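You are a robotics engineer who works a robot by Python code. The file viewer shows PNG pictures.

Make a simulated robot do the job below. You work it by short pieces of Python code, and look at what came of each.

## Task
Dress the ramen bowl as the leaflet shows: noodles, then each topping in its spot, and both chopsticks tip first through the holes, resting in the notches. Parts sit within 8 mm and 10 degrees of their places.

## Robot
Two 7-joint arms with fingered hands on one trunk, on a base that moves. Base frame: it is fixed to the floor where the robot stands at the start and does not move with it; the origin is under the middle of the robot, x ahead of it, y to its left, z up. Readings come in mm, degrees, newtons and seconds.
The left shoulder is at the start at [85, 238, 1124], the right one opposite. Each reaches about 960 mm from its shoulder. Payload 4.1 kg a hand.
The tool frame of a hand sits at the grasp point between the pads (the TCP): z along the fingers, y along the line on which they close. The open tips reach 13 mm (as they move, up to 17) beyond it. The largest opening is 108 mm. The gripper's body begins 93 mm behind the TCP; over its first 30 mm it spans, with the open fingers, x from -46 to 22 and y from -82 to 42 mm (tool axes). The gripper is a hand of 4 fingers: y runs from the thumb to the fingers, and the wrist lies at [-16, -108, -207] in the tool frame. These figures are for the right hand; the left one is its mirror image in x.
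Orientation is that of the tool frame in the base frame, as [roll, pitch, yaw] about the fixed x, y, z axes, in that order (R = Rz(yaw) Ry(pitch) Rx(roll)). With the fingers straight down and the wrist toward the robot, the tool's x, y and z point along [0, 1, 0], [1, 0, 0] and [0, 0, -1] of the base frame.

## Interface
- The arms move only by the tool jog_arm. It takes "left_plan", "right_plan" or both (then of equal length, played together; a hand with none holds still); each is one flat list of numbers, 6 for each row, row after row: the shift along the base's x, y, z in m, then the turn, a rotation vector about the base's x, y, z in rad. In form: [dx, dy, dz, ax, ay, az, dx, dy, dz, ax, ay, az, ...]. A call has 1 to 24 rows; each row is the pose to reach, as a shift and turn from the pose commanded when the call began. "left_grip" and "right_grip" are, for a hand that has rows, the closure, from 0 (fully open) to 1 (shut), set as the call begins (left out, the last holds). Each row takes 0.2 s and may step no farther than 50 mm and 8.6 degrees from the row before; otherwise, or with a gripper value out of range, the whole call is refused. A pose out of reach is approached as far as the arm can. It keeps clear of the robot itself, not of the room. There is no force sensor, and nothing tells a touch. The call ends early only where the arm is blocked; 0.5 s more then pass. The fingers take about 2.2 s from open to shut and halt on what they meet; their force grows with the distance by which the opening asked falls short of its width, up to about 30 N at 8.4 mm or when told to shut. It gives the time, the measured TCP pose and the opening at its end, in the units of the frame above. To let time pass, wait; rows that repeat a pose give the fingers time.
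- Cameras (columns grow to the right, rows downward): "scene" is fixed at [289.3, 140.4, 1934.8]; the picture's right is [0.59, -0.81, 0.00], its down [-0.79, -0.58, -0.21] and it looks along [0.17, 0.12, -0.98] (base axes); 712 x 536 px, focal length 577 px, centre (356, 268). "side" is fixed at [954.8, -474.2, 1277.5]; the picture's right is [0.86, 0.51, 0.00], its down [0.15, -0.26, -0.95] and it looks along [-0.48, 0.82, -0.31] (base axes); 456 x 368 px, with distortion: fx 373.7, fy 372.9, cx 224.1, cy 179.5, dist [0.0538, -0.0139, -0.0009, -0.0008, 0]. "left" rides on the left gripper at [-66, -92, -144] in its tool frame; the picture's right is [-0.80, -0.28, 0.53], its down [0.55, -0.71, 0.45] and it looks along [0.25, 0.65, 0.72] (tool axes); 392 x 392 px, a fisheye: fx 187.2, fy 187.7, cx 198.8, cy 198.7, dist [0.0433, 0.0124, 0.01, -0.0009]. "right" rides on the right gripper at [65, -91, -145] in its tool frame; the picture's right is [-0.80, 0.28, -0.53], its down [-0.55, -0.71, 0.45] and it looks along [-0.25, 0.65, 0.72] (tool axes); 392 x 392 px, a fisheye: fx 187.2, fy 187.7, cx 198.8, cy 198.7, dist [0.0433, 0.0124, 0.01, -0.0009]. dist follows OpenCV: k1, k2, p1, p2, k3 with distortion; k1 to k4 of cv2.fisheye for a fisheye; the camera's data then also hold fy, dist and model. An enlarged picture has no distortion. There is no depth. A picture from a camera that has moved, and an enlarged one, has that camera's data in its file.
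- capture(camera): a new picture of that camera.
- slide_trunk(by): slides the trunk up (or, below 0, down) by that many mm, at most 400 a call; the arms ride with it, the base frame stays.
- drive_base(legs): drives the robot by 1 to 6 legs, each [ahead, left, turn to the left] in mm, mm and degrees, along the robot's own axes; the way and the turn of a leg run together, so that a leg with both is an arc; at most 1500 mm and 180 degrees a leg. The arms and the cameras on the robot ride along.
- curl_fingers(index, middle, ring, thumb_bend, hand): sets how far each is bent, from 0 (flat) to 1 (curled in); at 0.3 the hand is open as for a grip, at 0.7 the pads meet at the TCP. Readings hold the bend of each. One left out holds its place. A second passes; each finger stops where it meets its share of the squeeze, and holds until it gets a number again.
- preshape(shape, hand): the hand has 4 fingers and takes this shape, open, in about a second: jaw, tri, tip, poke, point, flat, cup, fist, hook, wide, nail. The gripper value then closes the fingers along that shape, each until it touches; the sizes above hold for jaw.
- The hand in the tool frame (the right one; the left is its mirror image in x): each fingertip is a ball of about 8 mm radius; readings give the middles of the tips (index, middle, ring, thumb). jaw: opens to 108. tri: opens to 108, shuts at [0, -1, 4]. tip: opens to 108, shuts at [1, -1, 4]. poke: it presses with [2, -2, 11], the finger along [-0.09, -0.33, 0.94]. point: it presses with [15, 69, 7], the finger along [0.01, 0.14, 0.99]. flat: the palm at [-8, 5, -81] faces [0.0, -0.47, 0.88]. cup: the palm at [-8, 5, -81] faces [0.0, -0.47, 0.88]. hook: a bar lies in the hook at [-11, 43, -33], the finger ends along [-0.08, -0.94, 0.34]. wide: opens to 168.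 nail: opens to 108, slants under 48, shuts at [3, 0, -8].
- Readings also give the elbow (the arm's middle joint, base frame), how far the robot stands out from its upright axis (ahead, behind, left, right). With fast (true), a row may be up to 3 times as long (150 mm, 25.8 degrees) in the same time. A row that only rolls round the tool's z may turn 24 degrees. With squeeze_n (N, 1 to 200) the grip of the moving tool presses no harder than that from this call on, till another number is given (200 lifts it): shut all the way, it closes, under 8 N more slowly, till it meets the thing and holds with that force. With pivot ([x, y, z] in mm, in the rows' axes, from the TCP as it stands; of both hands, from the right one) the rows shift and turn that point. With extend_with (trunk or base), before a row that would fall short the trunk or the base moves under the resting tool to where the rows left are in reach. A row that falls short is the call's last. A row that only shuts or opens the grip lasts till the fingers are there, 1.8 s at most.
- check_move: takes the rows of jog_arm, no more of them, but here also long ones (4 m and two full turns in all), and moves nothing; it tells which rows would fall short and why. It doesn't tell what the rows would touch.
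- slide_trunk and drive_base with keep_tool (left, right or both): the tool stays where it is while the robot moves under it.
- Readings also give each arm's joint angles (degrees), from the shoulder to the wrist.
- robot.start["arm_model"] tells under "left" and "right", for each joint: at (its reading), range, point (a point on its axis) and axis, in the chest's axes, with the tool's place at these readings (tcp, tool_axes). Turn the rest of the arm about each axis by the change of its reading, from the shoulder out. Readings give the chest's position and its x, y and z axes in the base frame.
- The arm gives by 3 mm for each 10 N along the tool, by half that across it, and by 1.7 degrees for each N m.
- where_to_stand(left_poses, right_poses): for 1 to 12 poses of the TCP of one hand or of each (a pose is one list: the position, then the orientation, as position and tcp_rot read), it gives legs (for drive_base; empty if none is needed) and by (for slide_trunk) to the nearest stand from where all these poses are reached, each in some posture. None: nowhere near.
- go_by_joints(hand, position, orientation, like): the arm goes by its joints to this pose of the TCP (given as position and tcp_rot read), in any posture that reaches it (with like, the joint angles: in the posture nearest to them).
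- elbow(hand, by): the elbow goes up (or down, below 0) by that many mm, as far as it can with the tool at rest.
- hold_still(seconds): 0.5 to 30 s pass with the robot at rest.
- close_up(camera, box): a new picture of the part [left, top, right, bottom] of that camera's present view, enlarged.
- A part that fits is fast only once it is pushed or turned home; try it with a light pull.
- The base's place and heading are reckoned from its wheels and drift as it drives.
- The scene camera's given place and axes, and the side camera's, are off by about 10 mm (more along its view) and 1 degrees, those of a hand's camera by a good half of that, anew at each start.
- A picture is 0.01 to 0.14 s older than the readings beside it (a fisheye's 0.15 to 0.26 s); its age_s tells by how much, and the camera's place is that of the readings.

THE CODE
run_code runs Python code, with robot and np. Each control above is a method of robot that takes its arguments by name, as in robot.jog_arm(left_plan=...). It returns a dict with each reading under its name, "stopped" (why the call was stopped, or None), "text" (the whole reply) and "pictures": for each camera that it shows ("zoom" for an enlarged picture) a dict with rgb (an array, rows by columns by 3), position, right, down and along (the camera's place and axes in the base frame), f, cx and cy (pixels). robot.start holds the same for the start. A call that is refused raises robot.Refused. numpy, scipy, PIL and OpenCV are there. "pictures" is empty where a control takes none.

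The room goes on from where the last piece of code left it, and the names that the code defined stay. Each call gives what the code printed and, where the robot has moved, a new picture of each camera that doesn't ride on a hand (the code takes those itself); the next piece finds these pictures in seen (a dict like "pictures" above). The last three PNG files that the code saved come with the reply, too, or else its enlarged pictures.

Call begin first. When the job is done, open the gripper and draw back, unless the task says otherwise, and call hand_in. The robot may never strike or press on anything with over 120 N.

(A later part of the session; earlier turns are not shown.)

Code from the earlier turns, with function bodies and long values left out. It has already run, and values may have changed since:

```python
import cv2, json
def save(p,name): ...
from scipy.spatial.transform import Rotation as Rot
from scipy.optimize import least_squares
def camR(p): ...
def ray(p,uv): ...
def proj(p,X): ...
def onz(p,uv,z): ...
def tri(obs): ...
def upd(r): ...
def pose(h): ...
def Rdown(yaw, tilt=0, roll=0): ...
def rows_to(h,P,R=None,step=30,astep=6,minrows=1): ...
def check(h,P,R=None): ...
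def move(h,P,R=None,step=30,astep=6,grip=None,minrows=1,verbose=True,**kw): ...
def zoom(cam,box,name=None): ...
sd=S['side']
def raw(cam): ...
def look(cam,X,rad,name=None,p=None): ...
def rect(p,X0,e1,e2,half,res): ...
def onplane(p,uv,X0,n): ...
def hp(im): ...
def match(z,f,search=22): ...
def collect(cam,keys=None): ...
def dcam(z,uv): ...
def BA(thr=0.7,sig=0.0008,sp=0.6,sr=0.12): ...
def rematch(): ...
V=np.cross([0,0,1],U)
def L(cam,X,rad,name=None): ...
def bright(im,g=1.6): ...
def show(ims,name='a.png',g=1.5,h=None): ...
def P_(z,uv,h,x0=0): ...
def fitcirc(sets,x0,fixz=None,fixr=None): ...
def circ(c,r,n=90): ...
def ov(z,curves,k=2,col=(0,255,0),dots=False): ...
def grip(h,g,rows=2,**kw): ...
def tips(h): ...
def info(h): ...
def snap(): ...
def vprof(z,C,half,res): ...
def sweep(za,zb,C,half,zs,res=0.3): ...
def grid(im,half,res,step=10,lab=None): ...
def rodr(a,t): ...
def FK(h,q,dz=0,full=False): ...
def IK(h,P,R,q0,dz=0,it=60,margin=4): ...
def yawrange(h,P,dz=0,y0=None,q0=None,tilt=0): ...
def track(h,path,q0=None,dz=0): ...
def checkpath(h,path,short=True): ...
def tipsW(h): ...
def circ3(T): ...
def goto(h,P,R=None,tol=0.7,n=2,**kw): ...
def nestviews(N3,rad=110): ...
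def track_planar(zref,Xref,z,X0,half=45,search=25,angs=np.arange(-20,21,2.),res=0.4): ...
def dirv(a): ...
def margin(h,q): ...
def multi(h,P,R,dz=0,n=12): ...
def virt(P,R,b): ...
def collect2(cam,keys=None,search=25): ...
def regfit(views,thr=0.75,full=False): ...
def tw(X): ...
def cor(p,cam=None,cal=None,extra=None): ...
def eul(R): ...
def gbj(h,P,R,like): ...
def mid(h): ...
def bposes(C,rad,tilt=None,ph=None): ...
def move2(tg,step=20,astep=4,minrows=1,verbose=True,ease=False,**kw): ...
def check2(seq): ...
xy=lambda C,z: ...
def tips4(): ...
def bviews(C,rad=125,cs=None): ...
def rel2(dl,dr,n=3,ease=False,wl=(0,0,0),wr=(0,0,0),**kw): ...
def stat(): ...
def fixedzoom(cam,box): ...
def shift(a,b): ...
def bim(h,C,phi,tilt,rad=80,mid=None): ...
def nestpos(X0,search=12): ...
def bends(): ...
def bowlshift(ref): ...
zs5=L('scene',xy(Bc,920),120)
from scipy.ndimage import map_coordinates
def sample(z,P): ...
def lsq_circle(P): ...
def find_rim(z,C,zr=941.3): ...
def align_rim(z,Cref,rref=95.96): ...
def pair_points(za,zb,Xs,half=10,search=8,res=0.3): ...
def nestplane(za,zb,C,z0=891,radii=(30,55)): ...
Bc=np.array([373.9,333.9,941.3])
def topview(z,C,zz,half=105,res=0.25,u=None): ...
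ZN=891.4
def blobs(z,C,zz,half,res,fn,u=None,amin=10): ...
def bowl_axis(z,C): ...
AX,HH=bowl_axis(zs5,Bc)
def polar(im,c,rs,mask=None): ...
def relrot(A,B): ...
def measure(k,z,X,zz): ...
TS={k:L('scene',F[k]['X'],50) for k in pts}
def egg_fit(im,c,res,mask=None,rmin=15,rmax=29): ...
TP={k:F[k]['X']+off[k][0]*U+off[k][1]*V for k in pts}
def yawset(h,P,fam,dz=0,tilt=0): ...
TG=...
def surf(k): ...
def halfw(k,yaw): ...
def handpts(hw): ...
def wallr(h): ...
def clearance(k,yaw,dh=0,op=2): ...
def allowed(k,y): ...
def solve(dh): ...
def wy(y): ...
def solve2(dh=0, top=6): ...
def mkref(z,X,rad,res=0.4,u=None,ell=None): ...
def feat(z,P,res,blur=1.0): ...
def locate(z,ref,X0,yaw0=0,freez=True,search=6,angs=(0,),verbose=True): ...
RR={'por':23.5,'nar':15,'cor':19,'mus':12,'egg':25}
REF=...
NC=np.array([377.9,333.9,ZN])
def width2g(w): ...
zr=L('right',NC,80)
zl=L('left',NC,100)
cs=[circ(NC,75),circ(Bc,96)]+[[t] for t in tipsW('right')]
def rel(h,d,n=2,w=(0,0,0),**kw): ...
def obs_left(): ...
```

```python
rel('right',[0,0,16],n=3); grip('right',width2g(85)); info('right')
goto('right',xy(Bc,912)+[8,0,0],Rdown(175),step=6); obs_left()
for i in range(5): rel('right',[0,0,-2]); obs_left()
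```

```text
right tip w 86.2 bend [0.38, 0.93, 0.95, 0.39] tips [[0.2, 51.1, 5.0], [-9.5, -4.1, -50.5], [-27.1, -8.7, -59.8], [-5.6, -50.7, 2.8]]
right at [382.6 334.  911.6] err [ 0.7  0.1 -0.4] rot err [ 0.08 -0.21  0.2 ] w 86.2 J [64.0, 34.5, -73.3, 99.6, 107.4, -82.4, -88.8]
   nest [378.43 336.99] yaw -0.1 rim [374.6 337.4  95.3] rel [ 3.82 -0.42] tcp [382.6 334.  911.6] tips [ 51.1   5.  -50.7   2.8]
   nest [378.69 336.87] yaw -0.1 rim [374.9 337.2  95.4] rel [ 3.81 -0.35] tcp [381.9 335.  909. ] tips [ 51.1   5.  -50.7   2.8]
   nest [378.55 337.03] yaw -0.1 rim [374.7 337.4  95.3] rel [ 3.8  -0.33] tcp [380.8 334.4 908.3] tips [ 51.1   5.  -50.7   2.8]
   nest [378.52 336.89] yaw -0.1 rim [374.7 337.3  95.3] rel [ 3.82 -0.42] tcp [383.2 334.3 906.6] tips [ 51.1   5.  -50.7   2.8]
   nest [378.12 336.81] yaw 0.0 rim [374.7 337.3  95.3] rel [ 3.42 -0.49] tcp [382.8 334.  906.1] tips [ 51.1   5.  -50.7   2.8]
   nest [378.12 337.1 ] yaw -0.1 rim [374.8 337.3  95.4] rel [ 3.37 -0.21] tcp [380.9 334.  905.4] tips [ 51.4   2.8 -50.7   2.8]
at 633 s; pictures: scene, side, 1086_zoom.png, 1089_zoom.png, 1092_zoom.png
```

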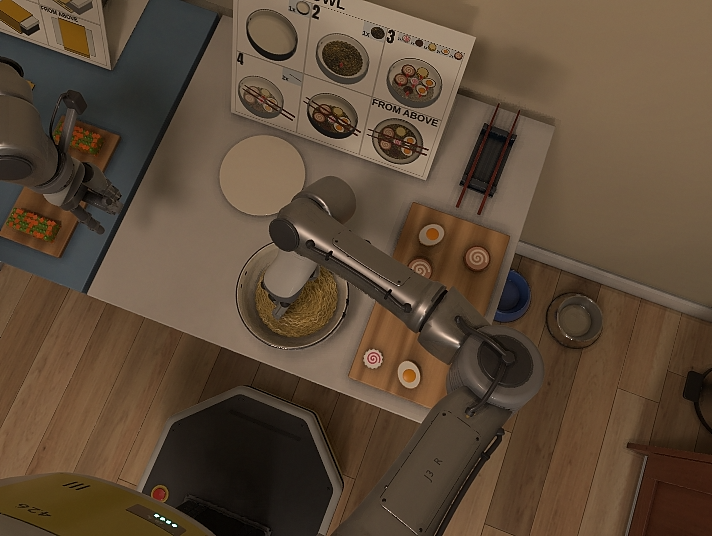

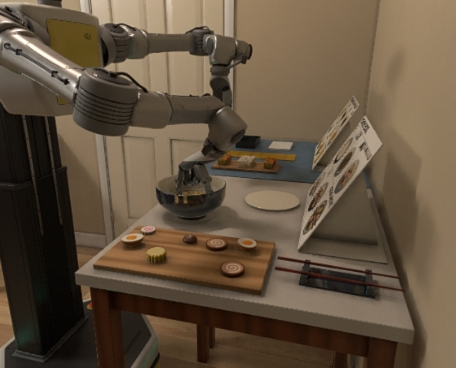

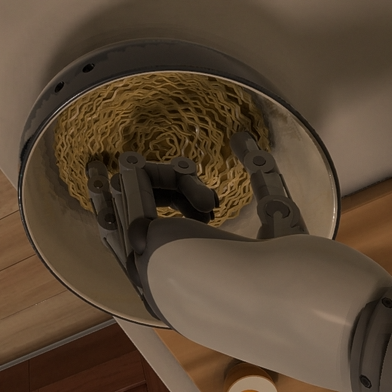

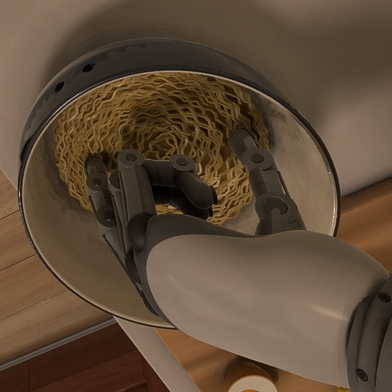

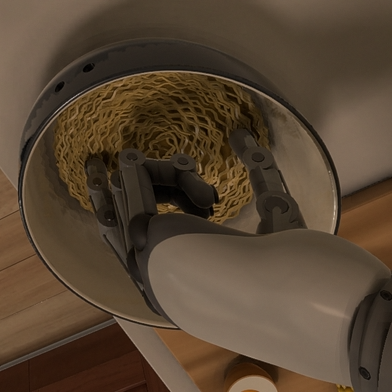

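```python
for i in range(5): rel('right',[-2,0,0]); obs_left()
```

```text
nest [377.7  335.86] yaw 0.2 rim [374.1 335.6  96.1] rel [3.55 0.26] tcp [378.8 334.7 907. ] tips [ 48.    4.6 -49.3   4.5]
   nest [377.43 335.18] yaw -0.1 rim [374.2 335.   96.2] rel [3.26 0.19] tcp [378.1 333.4 907.2] tips [ 44.2   5.2 -47.    2.9]
   nest [376.06 335.71] yaw -0.1 rim [373.9 335.3  96.2] rel [2.19 0.42] tcp [375.  335.7 906.3] tips [ 44.2   5.2 -45.3   2.8]
   nest [376.05 335.5 ] yaw 0.0 rim [374.3 335.2  96.1] rel [1.71 0.29] tcp [374.7 335.2 906.2] tips [ 46.    5.8 -48.3   3.4]
   nest [374.97 335.87] yaw 0.2 rim [374.1 335.3  96.2] rel [0.87 0.53] tcp [371.5 334.3 906.4] tips [ 47.5   5.3 -48.3   3.4]
at 638 s; pictures: scene, side, 1102_zoom.png, 1105_zoom.png, 1108_zoom.png
```

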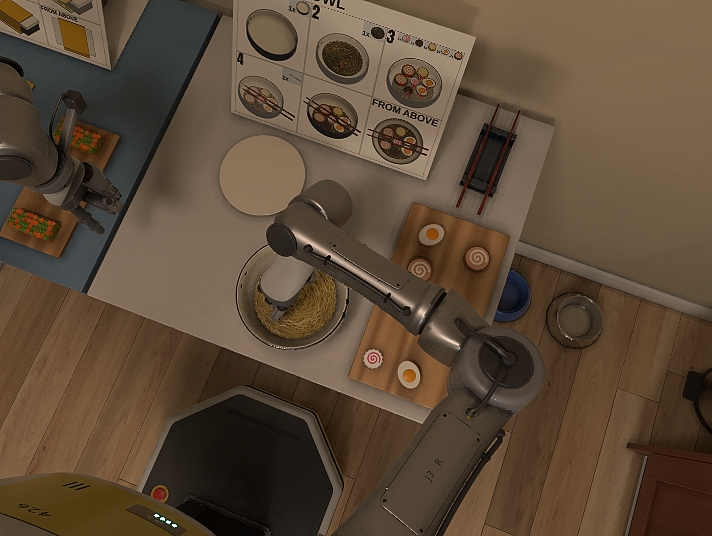

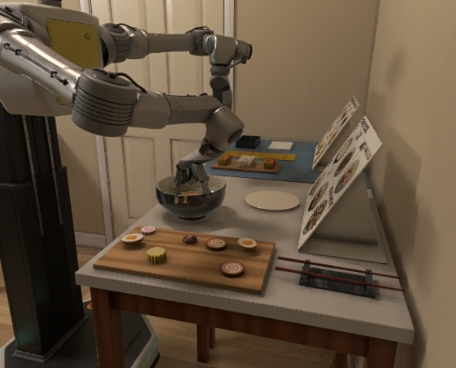

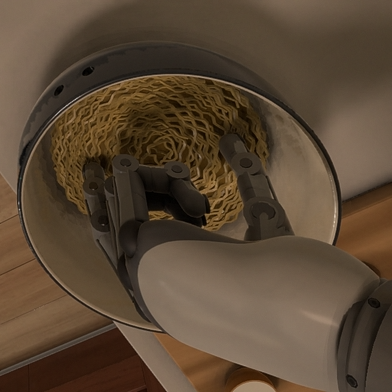

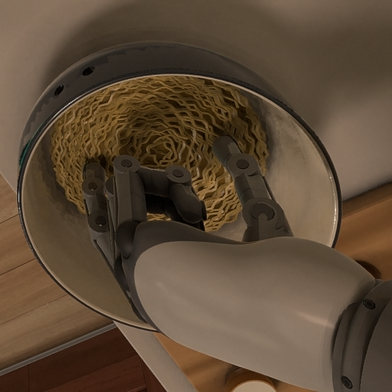

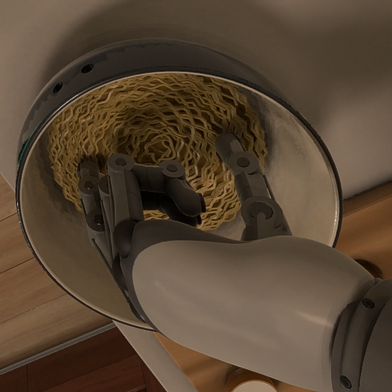

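```python
rel('right',[0,0,6],n=3); rel('right',[0,0,80],n=4)
TH={'por':9.3,'nar':9.,'cor':17.2,'mus':15.5,'egg':19.}
WD={'por':50,'nar':35,'cor':42,'mus':35,'egg':40}
GZ={'por':13.8,'nar':13.8,'cor':17.,'mus':14.,'egg':21.5}   # tool height over the piece's underside
PO=np.array([-1.3,-0.5,0])
def yaw_of(R): v=R.apply([0,1,0]); return np.degrees(np.arctan2(v[1],v[0]))
CY={'y':175.}
def travel(P,yaw,zs=985,step=30):
    p,R=pose('right'); y0=CY['y']; y0=y0+((yaw_of(R)-y0+180)%360-180)
    n=int(np.ceil(abs(yaw-y0)/100)) or 1
    if p[2]<zs-5: move('right',xy(p,zs),R,step=15,verbose=False)
    for i in range(1,n+1):
        Q=xy(p,zs)+(xy(P,zs)-xy(p,zs))*i/n; r=move('right',Q,Rdown(y0+(yaw-y0)*i/n),step=step,astep=5.5,verbose=False)
        e=np.linalg.norm(pose('right')[0]-Q)
        if e>8 or r.get('stopped'): print('SHORT',e,r['text'][-900:]); return False
    CY['y']=yaw; return True
def hover(k,yaw):
    R=Rdown(yaw)
    if not travel(TP[k]-R.apply(PO),yaw): return
    grip('right',width2g(WD[k[:3]]+14),squeeze_n=200)
    goto('right',TP[k]-R.apply(PO)+[0,0,28],R,step=20,n=1); upd(robot.hold_still(seconds=0.5))
    z=L('right',TP[k],42); X,y,s=locate(z,REF[k],TP[k]); info('right'); return z,X,y
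z,Xa,ya=hover('naruto',150)
zs6=L('scene',xy(Bc,920),120); print(find_rim(zs6,Bc)); locate(zs6,REF['nest'],NC+[-3,0,0],freez=False)
cs=[circ(Xa,17.5)]+[[t] for t in tipsW('right')[[0,3]]]
show([ov(z,cs),ov(L('side',Xa+[0,0,10],60),cs)],'a.png',h=746)
```

```text
right at [366.  153.6 900.5] err [-0.49 -0.31  0.03] rot err [0.3  0.52 0.4 ] w 49.2 J [50.9, 64.1, -70.6, 119.6, 107.0, -67.5, -81.2]
  locate right [360.67 208.43 799.18] d [ -6.9   53.64 -73.29] yaw -2.0 ncc 0.27
right tip w 49.2 bend [0.51, 0.93, 0.95, 0.52] tips [[0.1, 31.8, 3.8], [-9.0, -4.3, -50.2], [-27.7, -6.6, -59.8], [-3.3, -32.8, 3.2]]
(array([373.44, 333.84,  95.96]), np.float64(0.06486562368825588))
  locate scene [373.74 334.21 891.4 ] d [-1.16  0.31  0.  ] yaw 0.2 ncc 0.98
at 646 s; pictures: scene, side, a.png
```

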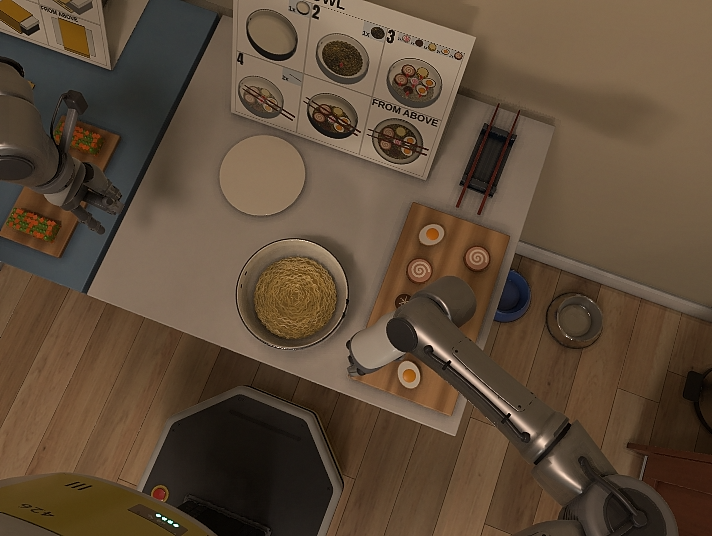

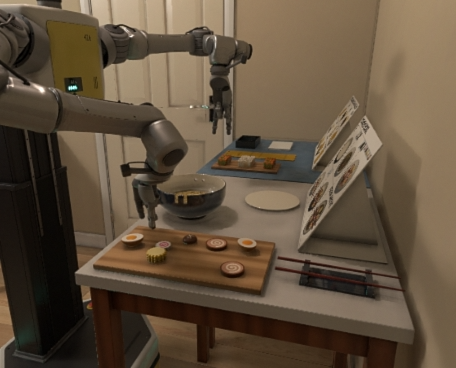

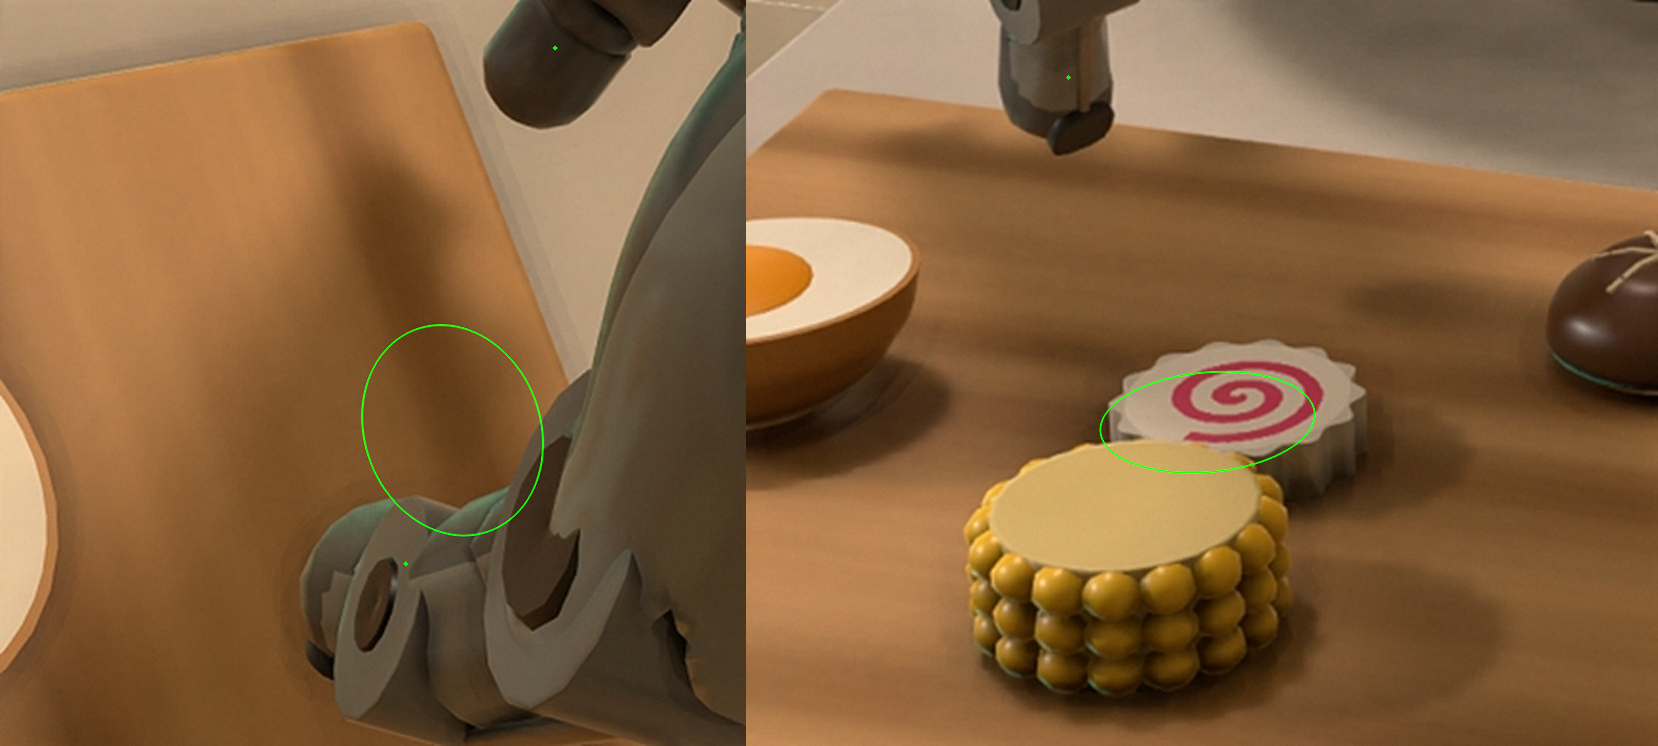

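```python
Bc=np.array([373.44,333.84,941.3]); NC=np.array([373.74,334.21,ZN])
p,R=pose('right'); move('right',xy(p,1000),R,step=15)
travel([430,-40,0],120,zs=1040); upd(robot.hold_still(seconds=1))
zb=L('scene',[500,130,870],190); Xn=onz(cor(sd,'side'),(163,245),872.5); print(Xn)
for k in TP:
    X0=TP[k] if k!='naruto' else Xn; print(k); locate(L('scene',X0,50),REF[k],X0,freez=False,search=10 if k=='naruto' else 3,angs=np.arange(-40,41,10) if k=='naruto' else (0,))
show([zb,L('side',[500,130,870],190)],'a.png',h=746)
```

```text
right at [366.2 153.8 998.3] err [ 0.3  0.2 -1.7] rot err [ 0.04 -0.14  0.  ] w 49.2 J [57.2, 69.9, -63.7, 126.1, 116.5, -72.6, -75.9]
[452.13 107.75 872.5 ]
egg1
  locate scene [619.73 198.17 882.3 ] d [-0.   -0.01  0.  ] yaw 0.0 ncc 1.00
pork1
  locate scene [551.72 177.96 872.91] d [-0.01 -0.01  0.  ] yaw -0.0 ncc 1.00
pork2
  locate scene [634.65 102.66 873.1 ] d [ 0.01 -0.02  0.  ] yaw 0.0 ncc 1.00
mush
  locate scene [484.84 166.25 878.91] d [ 0.01 -0.02  0.  ] yaw 0.0 ncc 1.00
corn
  locate scene [469.27  64.92 880.54] d [-0.01  0.01  0.  ] yaw 0.0 ncc 1.00
egg2
  locate scene [380.47  86.4  882.3 ] d [0.01 0.01 0.  ] yaw 0.0 ncc 1.00
naruto
  locate scene [451.88 109.8  872.5 ] d [-0.24  2.05  0.  ] yaw 5.1 ncc 1.00
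at 652 s; pictures: scene, side, a.png
```

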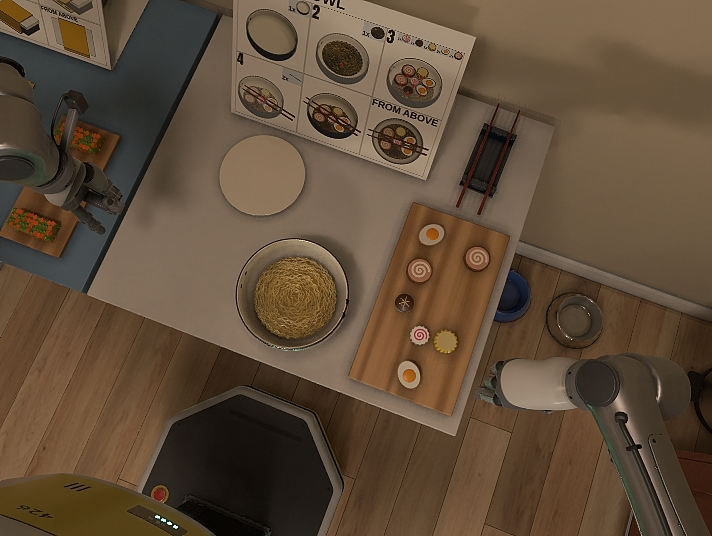

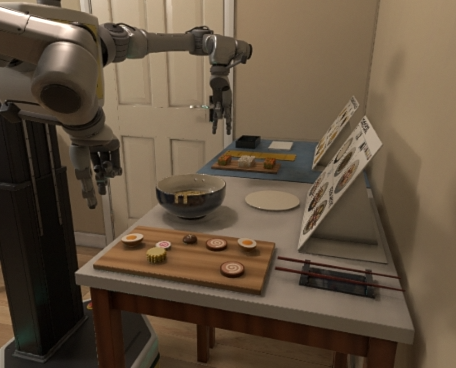

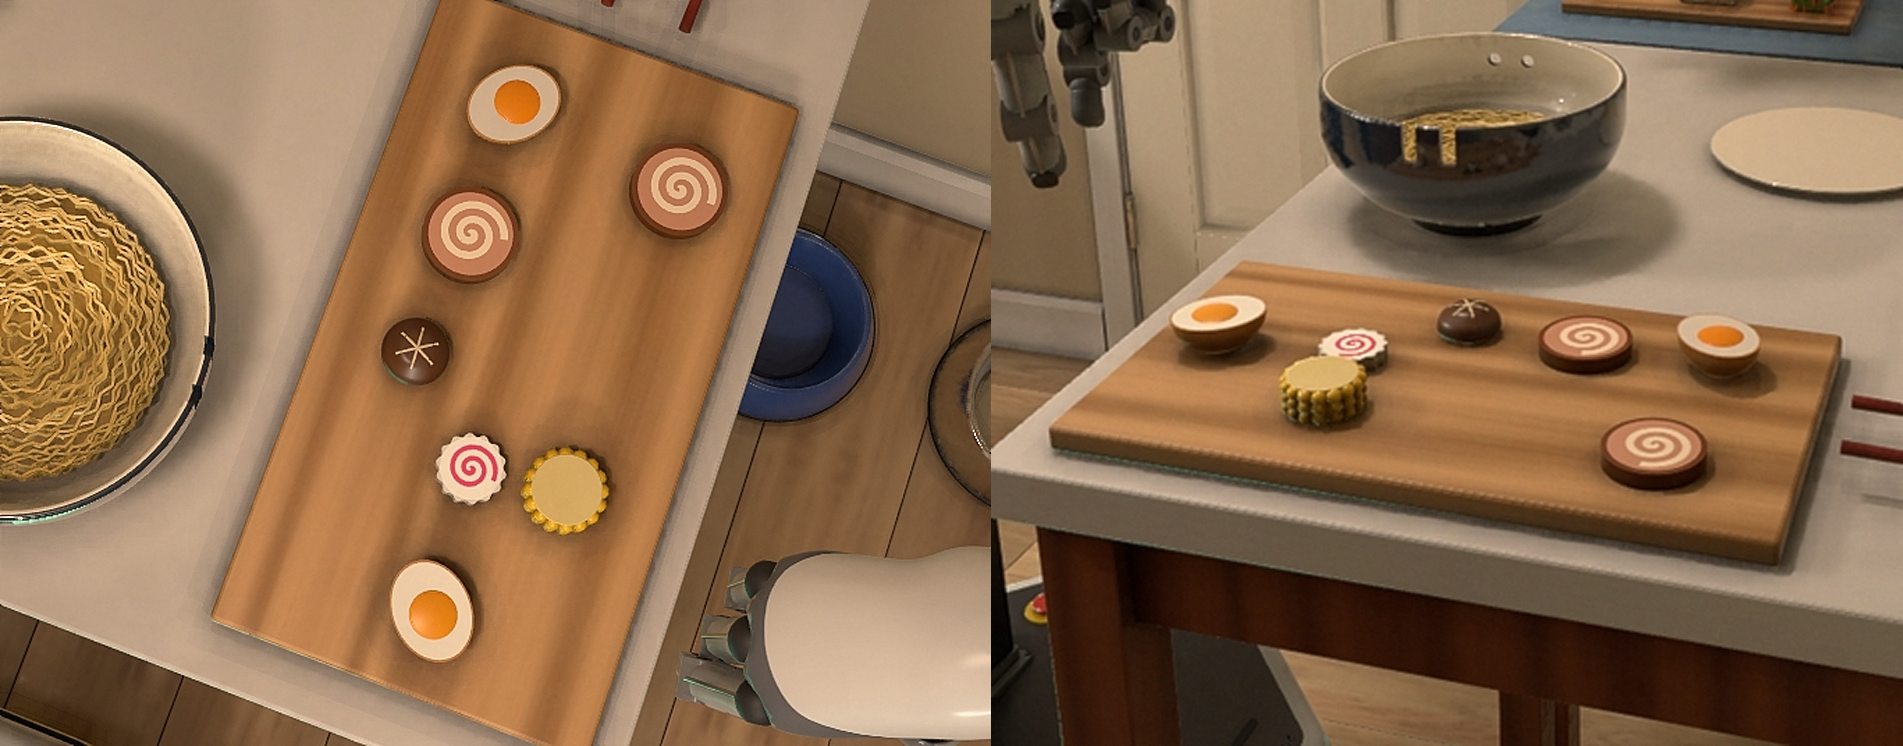

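```python
TP['naruto']=np.array([451.88,109.8,872.5]); TY={k:0. for k in TP}; TY['naruto']=5.1
def hover(k,yaw):
    R=Rdown(yaw)
    if not travel(TP[k]-R.apply(PO),yaw): return
    grip('right',width2g(WD[k[:3]]+14),squeeze_n=200)
    goto('right',TP[k]-R.apply(PO)+[0,0,38 if k[:3] in('por','nar') else 32],R,step=15,n=1); upd(robot.hold_still(seconds=0.5))
    z=L('right',TP[k],42); X,y,s=locate(z,REF[k],TP[k],yaw0=TY[k]); info('right'); return z,X,y,s
z,Xa,ya,s=hover('naruto',170)
cs=[circ(Xa,17.5)]+[[t] for t in tipsW('right')[[0,3]]]
show([ov(z,cs),ov(L('side',TP['naruto']+[0,0,10],60),cs)],'a.png',h=746)
```

```text
right at [451.3 108.8 912.1] err [0.14 0.19 1.6 ] rot err [-0.02 -0.1   0.1 ] w 49.2 J [55.0, 60.0, -67.6, 102.4, 111.1, -88.2, -106.9]
  locate right [453.41 110.94 872.63] d [1.53 1.14 0.13] yaw 5.5 ncc 0.99
right tip w 49.2 bend [0.51, 0.93, 0.95, 0.52] tips [[0.1, 31.8, 3.8], [-9.0, -4.3, -50.2], [-27.7, -6.6, -59.8], [-3.3, -32.8, 3.2]]
at 658 s; pictures: scene, side, a.png
```

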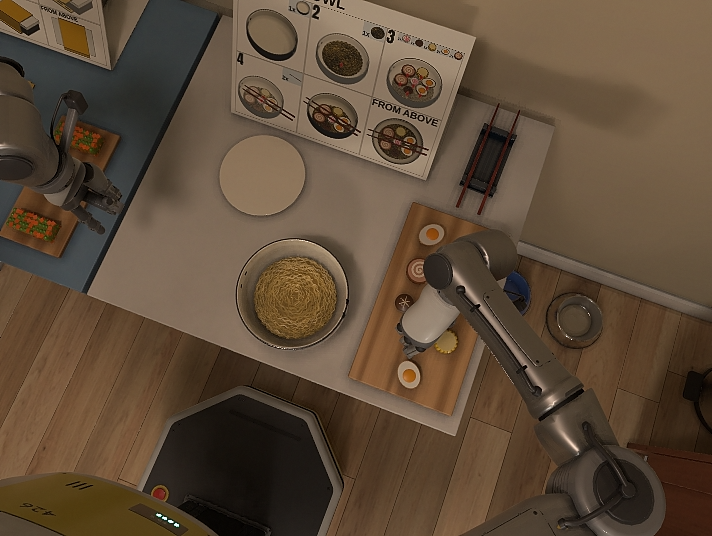

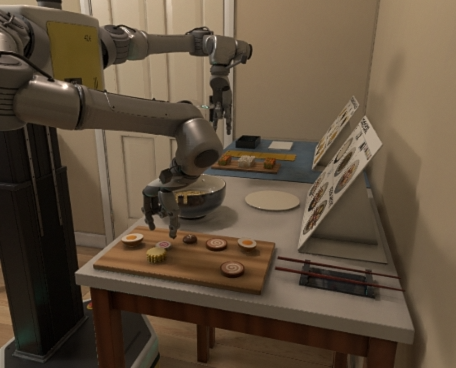

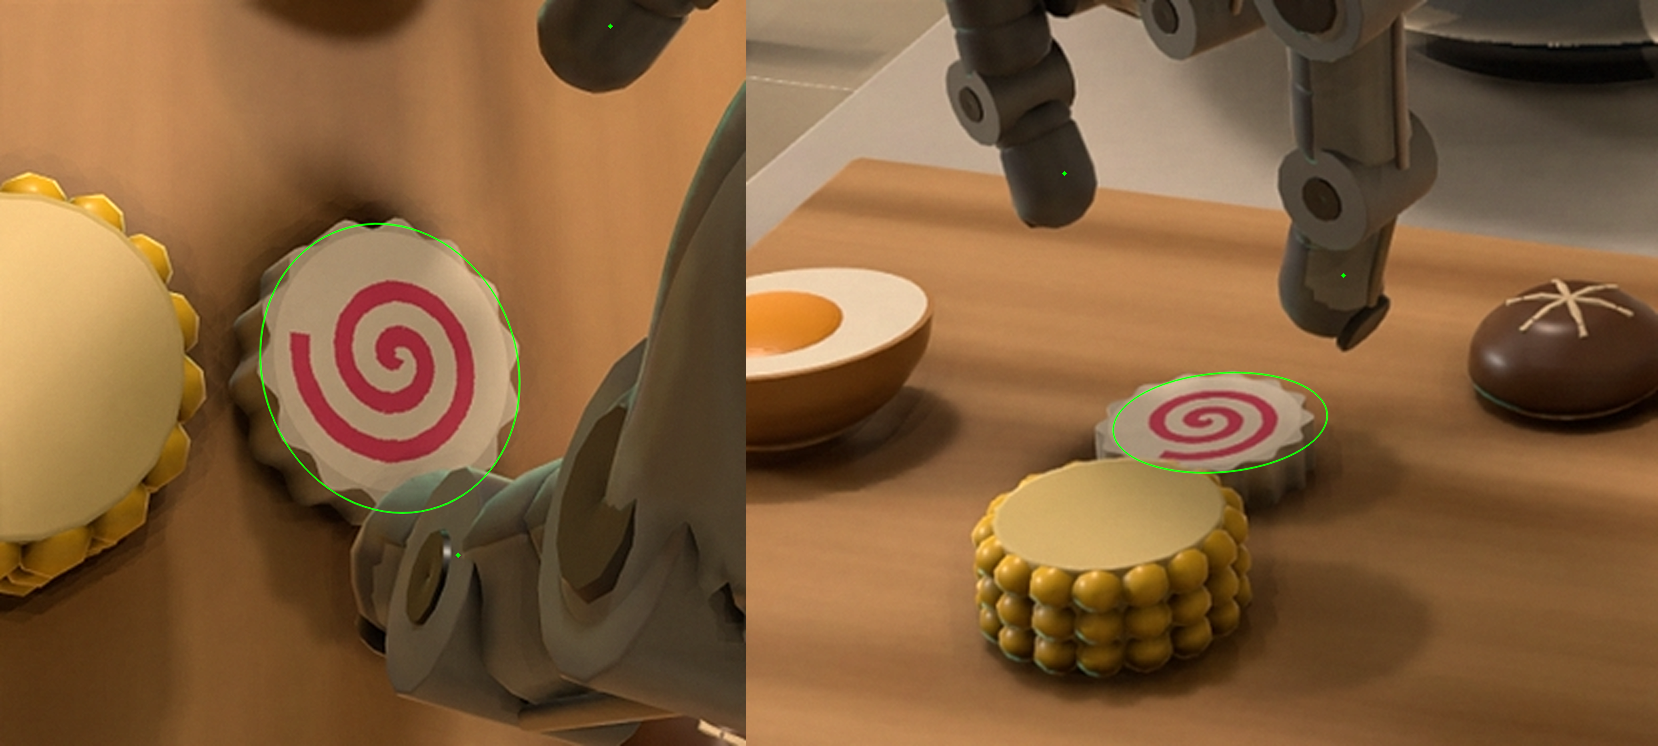

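```python
GZ={'por':14.2,'nar':14.2,'cor':17.5,'mus':14.2,'egg':21.5}
HOLD={}
def pick(k,Xa,ya,yaw,sq=7,dz=0):
    R=Rdown(yaw); P=Xa-R.apply(PO); P[2]=Xa[2]-TH[k[:3]]+GZ[k[:3]]+dz
    goto('right',P+[0,0,12],R,step=10,n=1); move('right',P,R,step=4); upd(robot.hold_still(seconds=0.5))
    z0=L('right',Xa,42); X0,y0,s0=locate(z0,REF[k],Xa,yaw0=ya,search=3)
    grip('right',1.0,rows=3,squeeze_n=sq); upd(robot.hold_still(seconds=1)); info('right')
    s1=L('side',Xa+[0,0,8],55)
    rel('right',[0,0,12],n=3); upd(robot.hold_still(seconds=1)); info('right')
    z1=inhand(k,X0+[0,0,12],y0); s2=L('side',Xa+[0,0,8],55)
    show([z0,z1],'a.png',h=600); show([s1,s2],'b.png',h=600)
def inhand(k,X0=None,y0=None):
    p,R=pose('right')
    if X0 is None: X0=p+R.apply(HOLD['t']); y0=HOLD['y']+yaw_of(R)
    z1=L('right',X0,42); X1,y1,s1=locate(z1,REF[k],X0,yaw0=y0,search=5,angs=(-8,0,8))
    HOLD.update(k=k,t=R.inv().apply(X1-p),y=y1-yaw_of(R),s=s1); print('  in hand',HOLD); return z1
pick('naruto',Xa,ya,170)
```

```text
right at [451.8 108.4 889.4] err [-0.89 -1.35 -0.43] rot err [-0.1  -0.59  0.1 ] w 49.2 J [53.9, 58.5, -69.3, 100.5, 108.9, -86.3, -108.2]
right at [453.8 110.3 877.8] err [ 1.11  0.55 -0.03] rot err [-0.03  0.41 -0.  ] w 49.6 J [53.4, 56.9, -69.5, 98.0, 108.7, -86.6, -109.6]
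  locate right [455.62 111.89 872.67] d [2.21 0.95 0.04] yaw 4.9 ncc 0.94
right tip w 31.3 bend [0.58, 0.99, 1.0, 0.58] tips [[-0.4, 22.5, 3.8], [-8.6, -3.9, -59.8], [-26.4, -6.6, -68.7], [-1.7, -23.9, 2.9]]
right tip w 31.2 bend [0.58, 1.0, 1.0, 0.58] tips [[-0.4, 22.5, 3.8], [-8.8, -3.1, -62.7], [-28.3, -4.0, -70.9], [-1.7, -23.9, 2.9]]
  locate right [455.35 109.22 886.35] d [-0.26 -2.67  1.68] yaw 5.6 ncc 0.88
  in hand {'k': 'naruto', 't': array([-1.67, -1.3 ,  1.94]), 'y': np.float64(-164.55324652813727), 's': np.float32(0.87674075)}
at 665 s; pictures: scene, side, a.png, b.png
```

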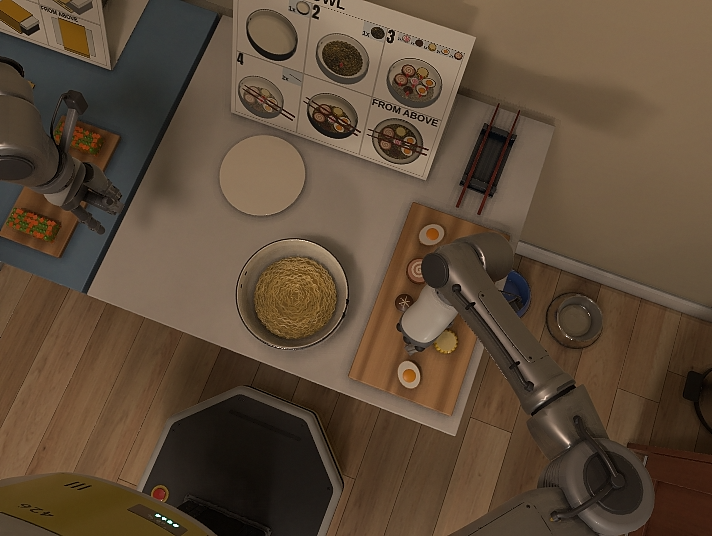

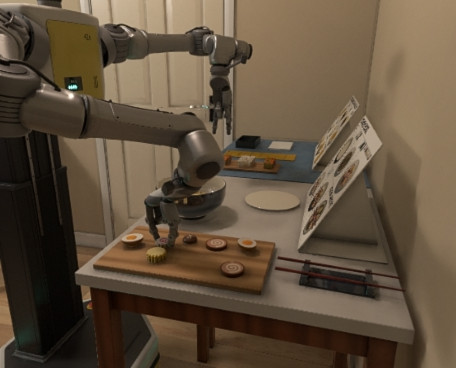

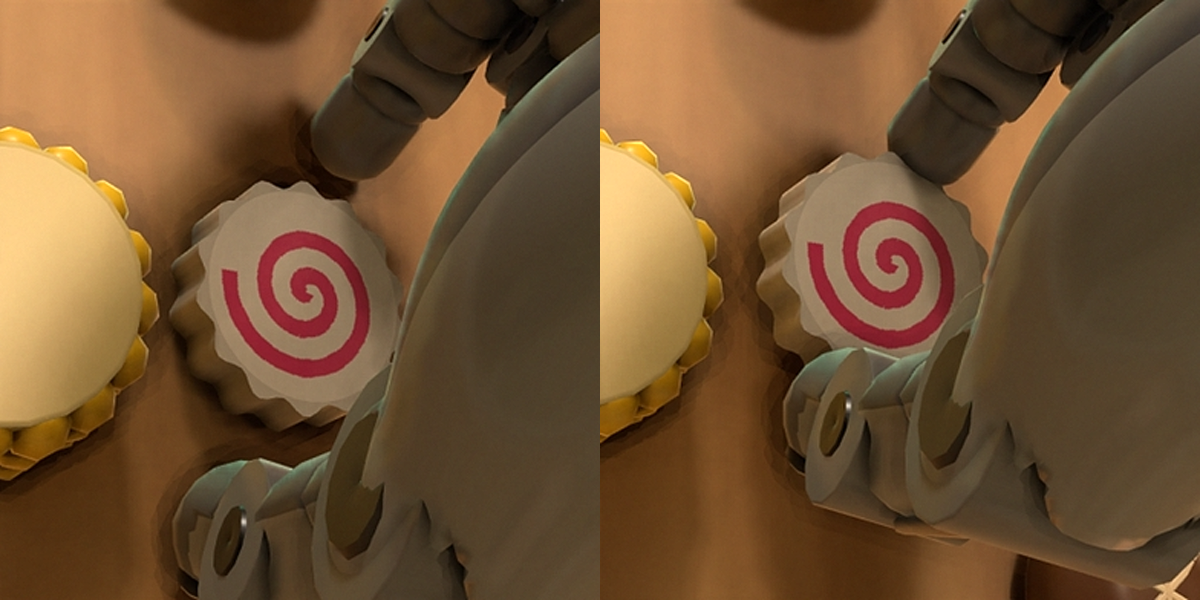

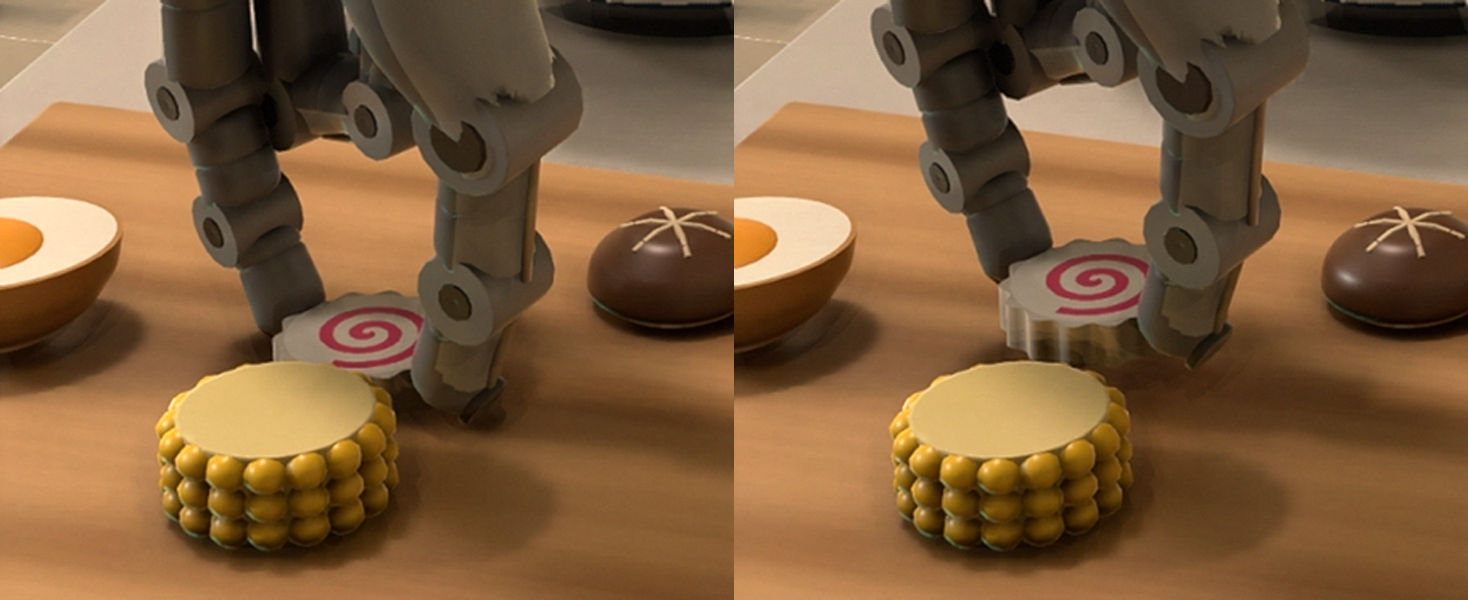

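```python
def inhand(k,X0=None,y0=None,zt=None):
    p,R=pose('right')
    if X0 is None: X0=p+R.apply(HOLD['t']); y0=HOLD['y']+yaw_of(R)
    X0=np.array(X0,float); X0[2]=p[2]-(zt if zt is not None else HOLD['t'][2])
    z1=L('right',X0,42); X1,y1,s1=locate(z1,REF[k],X0,yaw0=y0,search=5,angs=(-8,0,8),freez=False,verbose=False)
    HOLD.update(k=k,t=R.inv().apply(X1-p),y=(y1-yaw_of(R)+180)%360-180,s=s1); print('  in hand t',HOLD['t'],'y %.1f ncc %.2f'%(HOLD['y'],s1)); return z1
inhand('naruto',zt=5.1)
ROT={'naruto':-44+4.1,'egg1':30-46.1+4.1,'egg2':-28.3+48.9+4.1,'corn':4.1,'mush':4.1,'pork1':122+4.1,'pork2':72+4.1}
DEST={'naruto':'naruto','egg1':'eggA','egg2':'eggB','corn':'corn','mush':'mush','pork1':'porkB','pork2':'porkA'}
PLACED={}
def bw(uv,z): return xy(Bc,z)+uv[0]*dirv(AX)+uv[1]*dirv(AX+90)
def nestref():
    z=L('scene',xy(Bc,915),110); r=mkref(z,NC,68,0.6); keep=np.ones(len(r['Q']),bool)
    for k,(X,y) in PLACED.items(): keep&=np.linalg.norm((NC+r['Q']-X)[:,:2],axis=1)>{'por':25,'nar':18,'cor':21,'mus':17.5,'egg':25}[k[:3]]+TH[k[:3]]*0.7
    r['Q']=r['Q'][keep]; r['v']=r['v'][keep]; return r
REF['nest']=mkref(zs6,NC,62,0.6)
def delta():
    out=[]; z=L('right',NC,78); X,y,s=locate(z,REF['nest'],NC,search=4,verbose=False); print('  nest d',X-NC,'ncc %.2f'%s)
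    if s>0.2: out.append(X-NC)
    for k,(P,yy) in PLACED.items():
        zz=L('right',P,36); X,y,s=locate(zz,REF[k],P,yaw0=yy,search=4,verbose=False); print('  ',k,'d',X-P,'ncc %.2f'%s)
        if s>0.9 and np.linalg.norm(X-P)<7: out.append(X-P)
    return np.median(out,0),z
def target(k,duv=(0,0)): return bw(np.array(TG[DEST[k]])+duv,ZN+TH[k[:3]])
def carry(k,yawref,duv=(0,0),h=24):
    yaw=ROT[k]-HOLD['y']; yaw=yawref+(yaw-yawref+180)%360-180; R=Rdown(yaw); P=target(k,duv)-R.apply(HOLD['t']); print('yaw',yaw,'bowl yaw',yaw-AX)
    if not travel(P,yaw,step=25): return
    goto('right',P+[0,0,h+1.5],R,step=12,n=1); upd(robot.hold_still(seconds=0.5)); return report(k,duv)
def report(k,duv=(0,0)):
    z1=inhand(k); d,z=delta(); p,R=pose('right'); X=p+R.apply(HOLD['t'])-d; e=target(k,duv)-X; ey=(ROT[k]-HOLD['y']-yaw_of(R)+180)%360-180
    print('  to go',e,'turn %.1f'%ey,'tcp',p)
    T=target(k,duv); cs=[circ(T+d,WD[k[:3]]/2)]+[[t] for t in tipsW('right')[[0,3]]]
    zl=L('left',xy(Bc,900),105); show([ov(z,cs),zl],'a.png',h=784); return e,ey
e,ey=carry('naruto',125)
```

```text
in hand t [-2.95  0.55  5.1 ] y -158.4 ncc 0.87
yaw 118.48259799209757 bowl yaw 189.30270802494712
right at [370.9 330.6 931.4] err [-0.21 -1.35  0.4 ] rot err [ 0.1  -0.18  0.12] w 31.5 J [57.1, 49.4, -74.2, 121.5, 83.0, -50.3, -28.1]
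  in hand t [-1.24 -2.73  5.1 ] y -162.7 ncc 0.87
  nest d [1.61 0.88 0.44] ncc 0.29
  to go [  1.73   5.92 -25.56] turn 4.2 tcp [370.9 330.6 931.5]
at 672 s; pictures: scene, side, a.png
```

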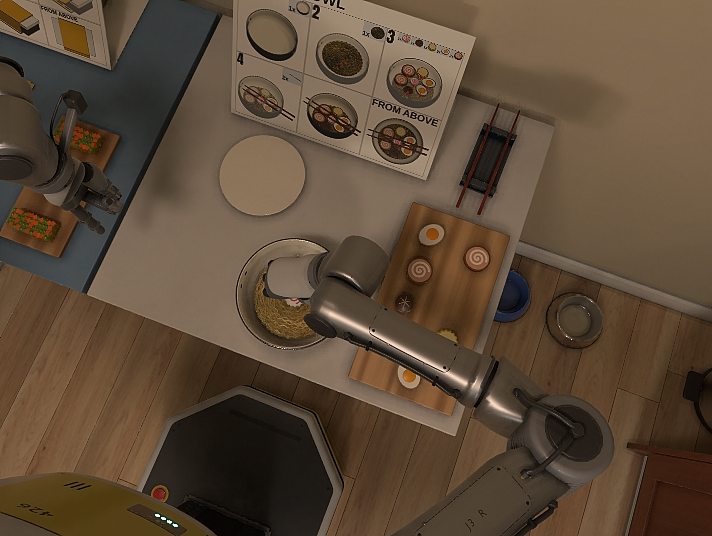

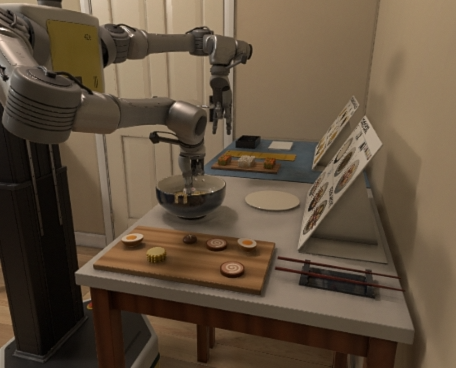

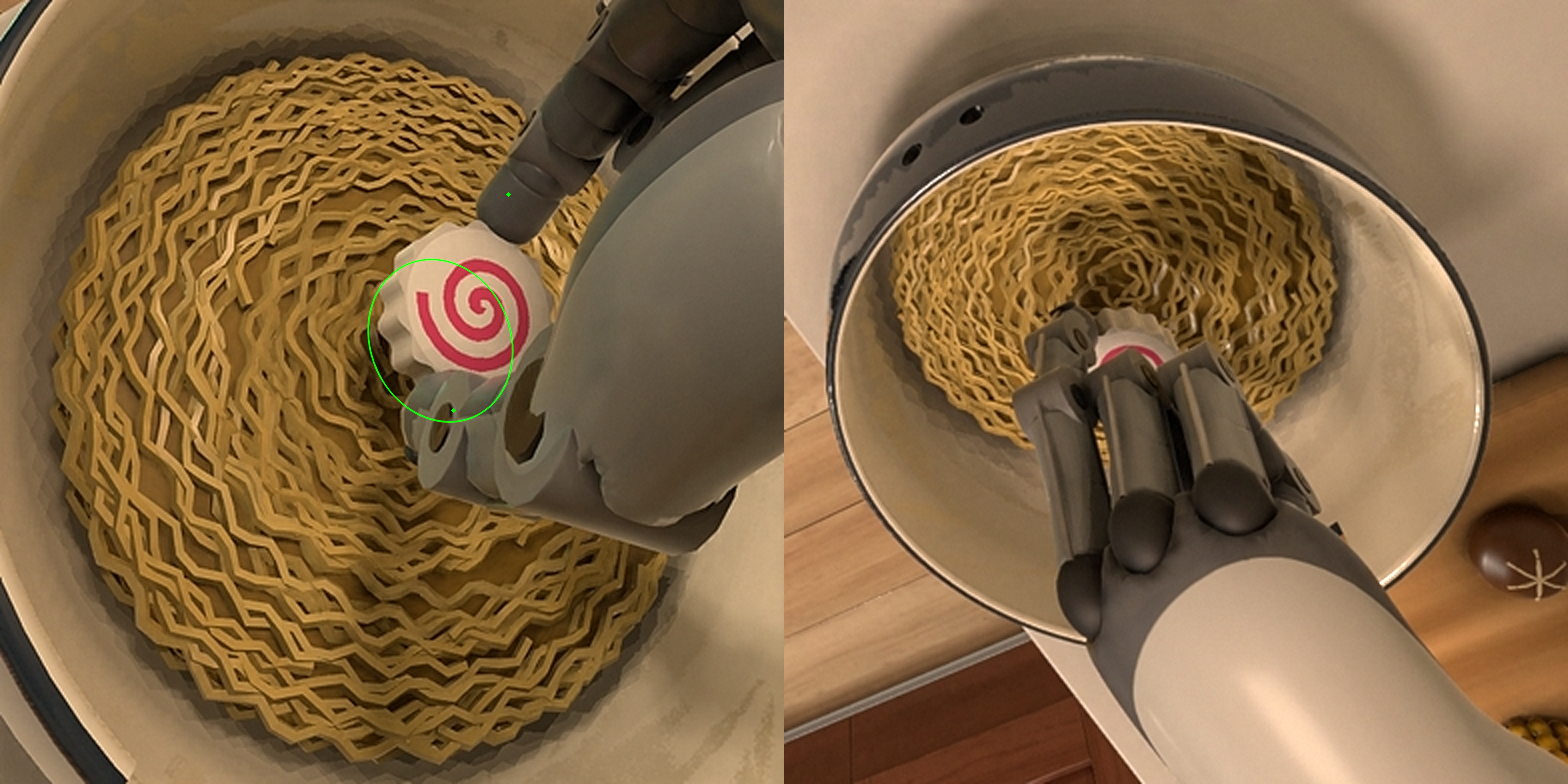

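```python
print(HOLD, PLACED)
print(pose('right'))
```

```text
{'k': 'naruto', 't': array([-1.24, -2.73,  5.1 ]), 'y': np.float64(-162.6981053819531), 's': np.float32(0.8653887)} {}
(array([370.9, 330.6, 931.5]), Rotation.from_matrix(array([[-0.88, -0.48,  0.  ],
                            [-0.48,  0.88,  0.  ],
                            [-0.  ,  0.  , -1.  ]])))
at 672 s; pictures: none, as the robot has not moved
```

```python
p,R=pose('right'); R2=Rdown(yaw_of(R)+4)
goto('right',p+[1.8,4.5,-15],R2,step=5,n=1); upd(robot.hold_still(seconds=0.5))
e,ey=report('naruto')
zs=L('scene',xy(Bc,900),70); save(zs,'b.png')
```

```text
right at [370.9 335.4 915.8] err [-1.8  0.3 -0.7] rot err [-0.08 -0.05  0.1 ] w 31.5 J [57.4, 47.5, -74.9, 118.4, 86.1, -51.2, -34.3]
  in hand t [-1.25 -1.22  5.1 ] y -154.8 ncc 0.85
  nest d [-0.22  0.69  2.26] ncc 0.24
  to go [ 0.4  -0.51 -8.04] turn -7.8 tcp [371.1 335.4 915.8]
at 674 s; pictures: scene, side, a.png, b.png
```

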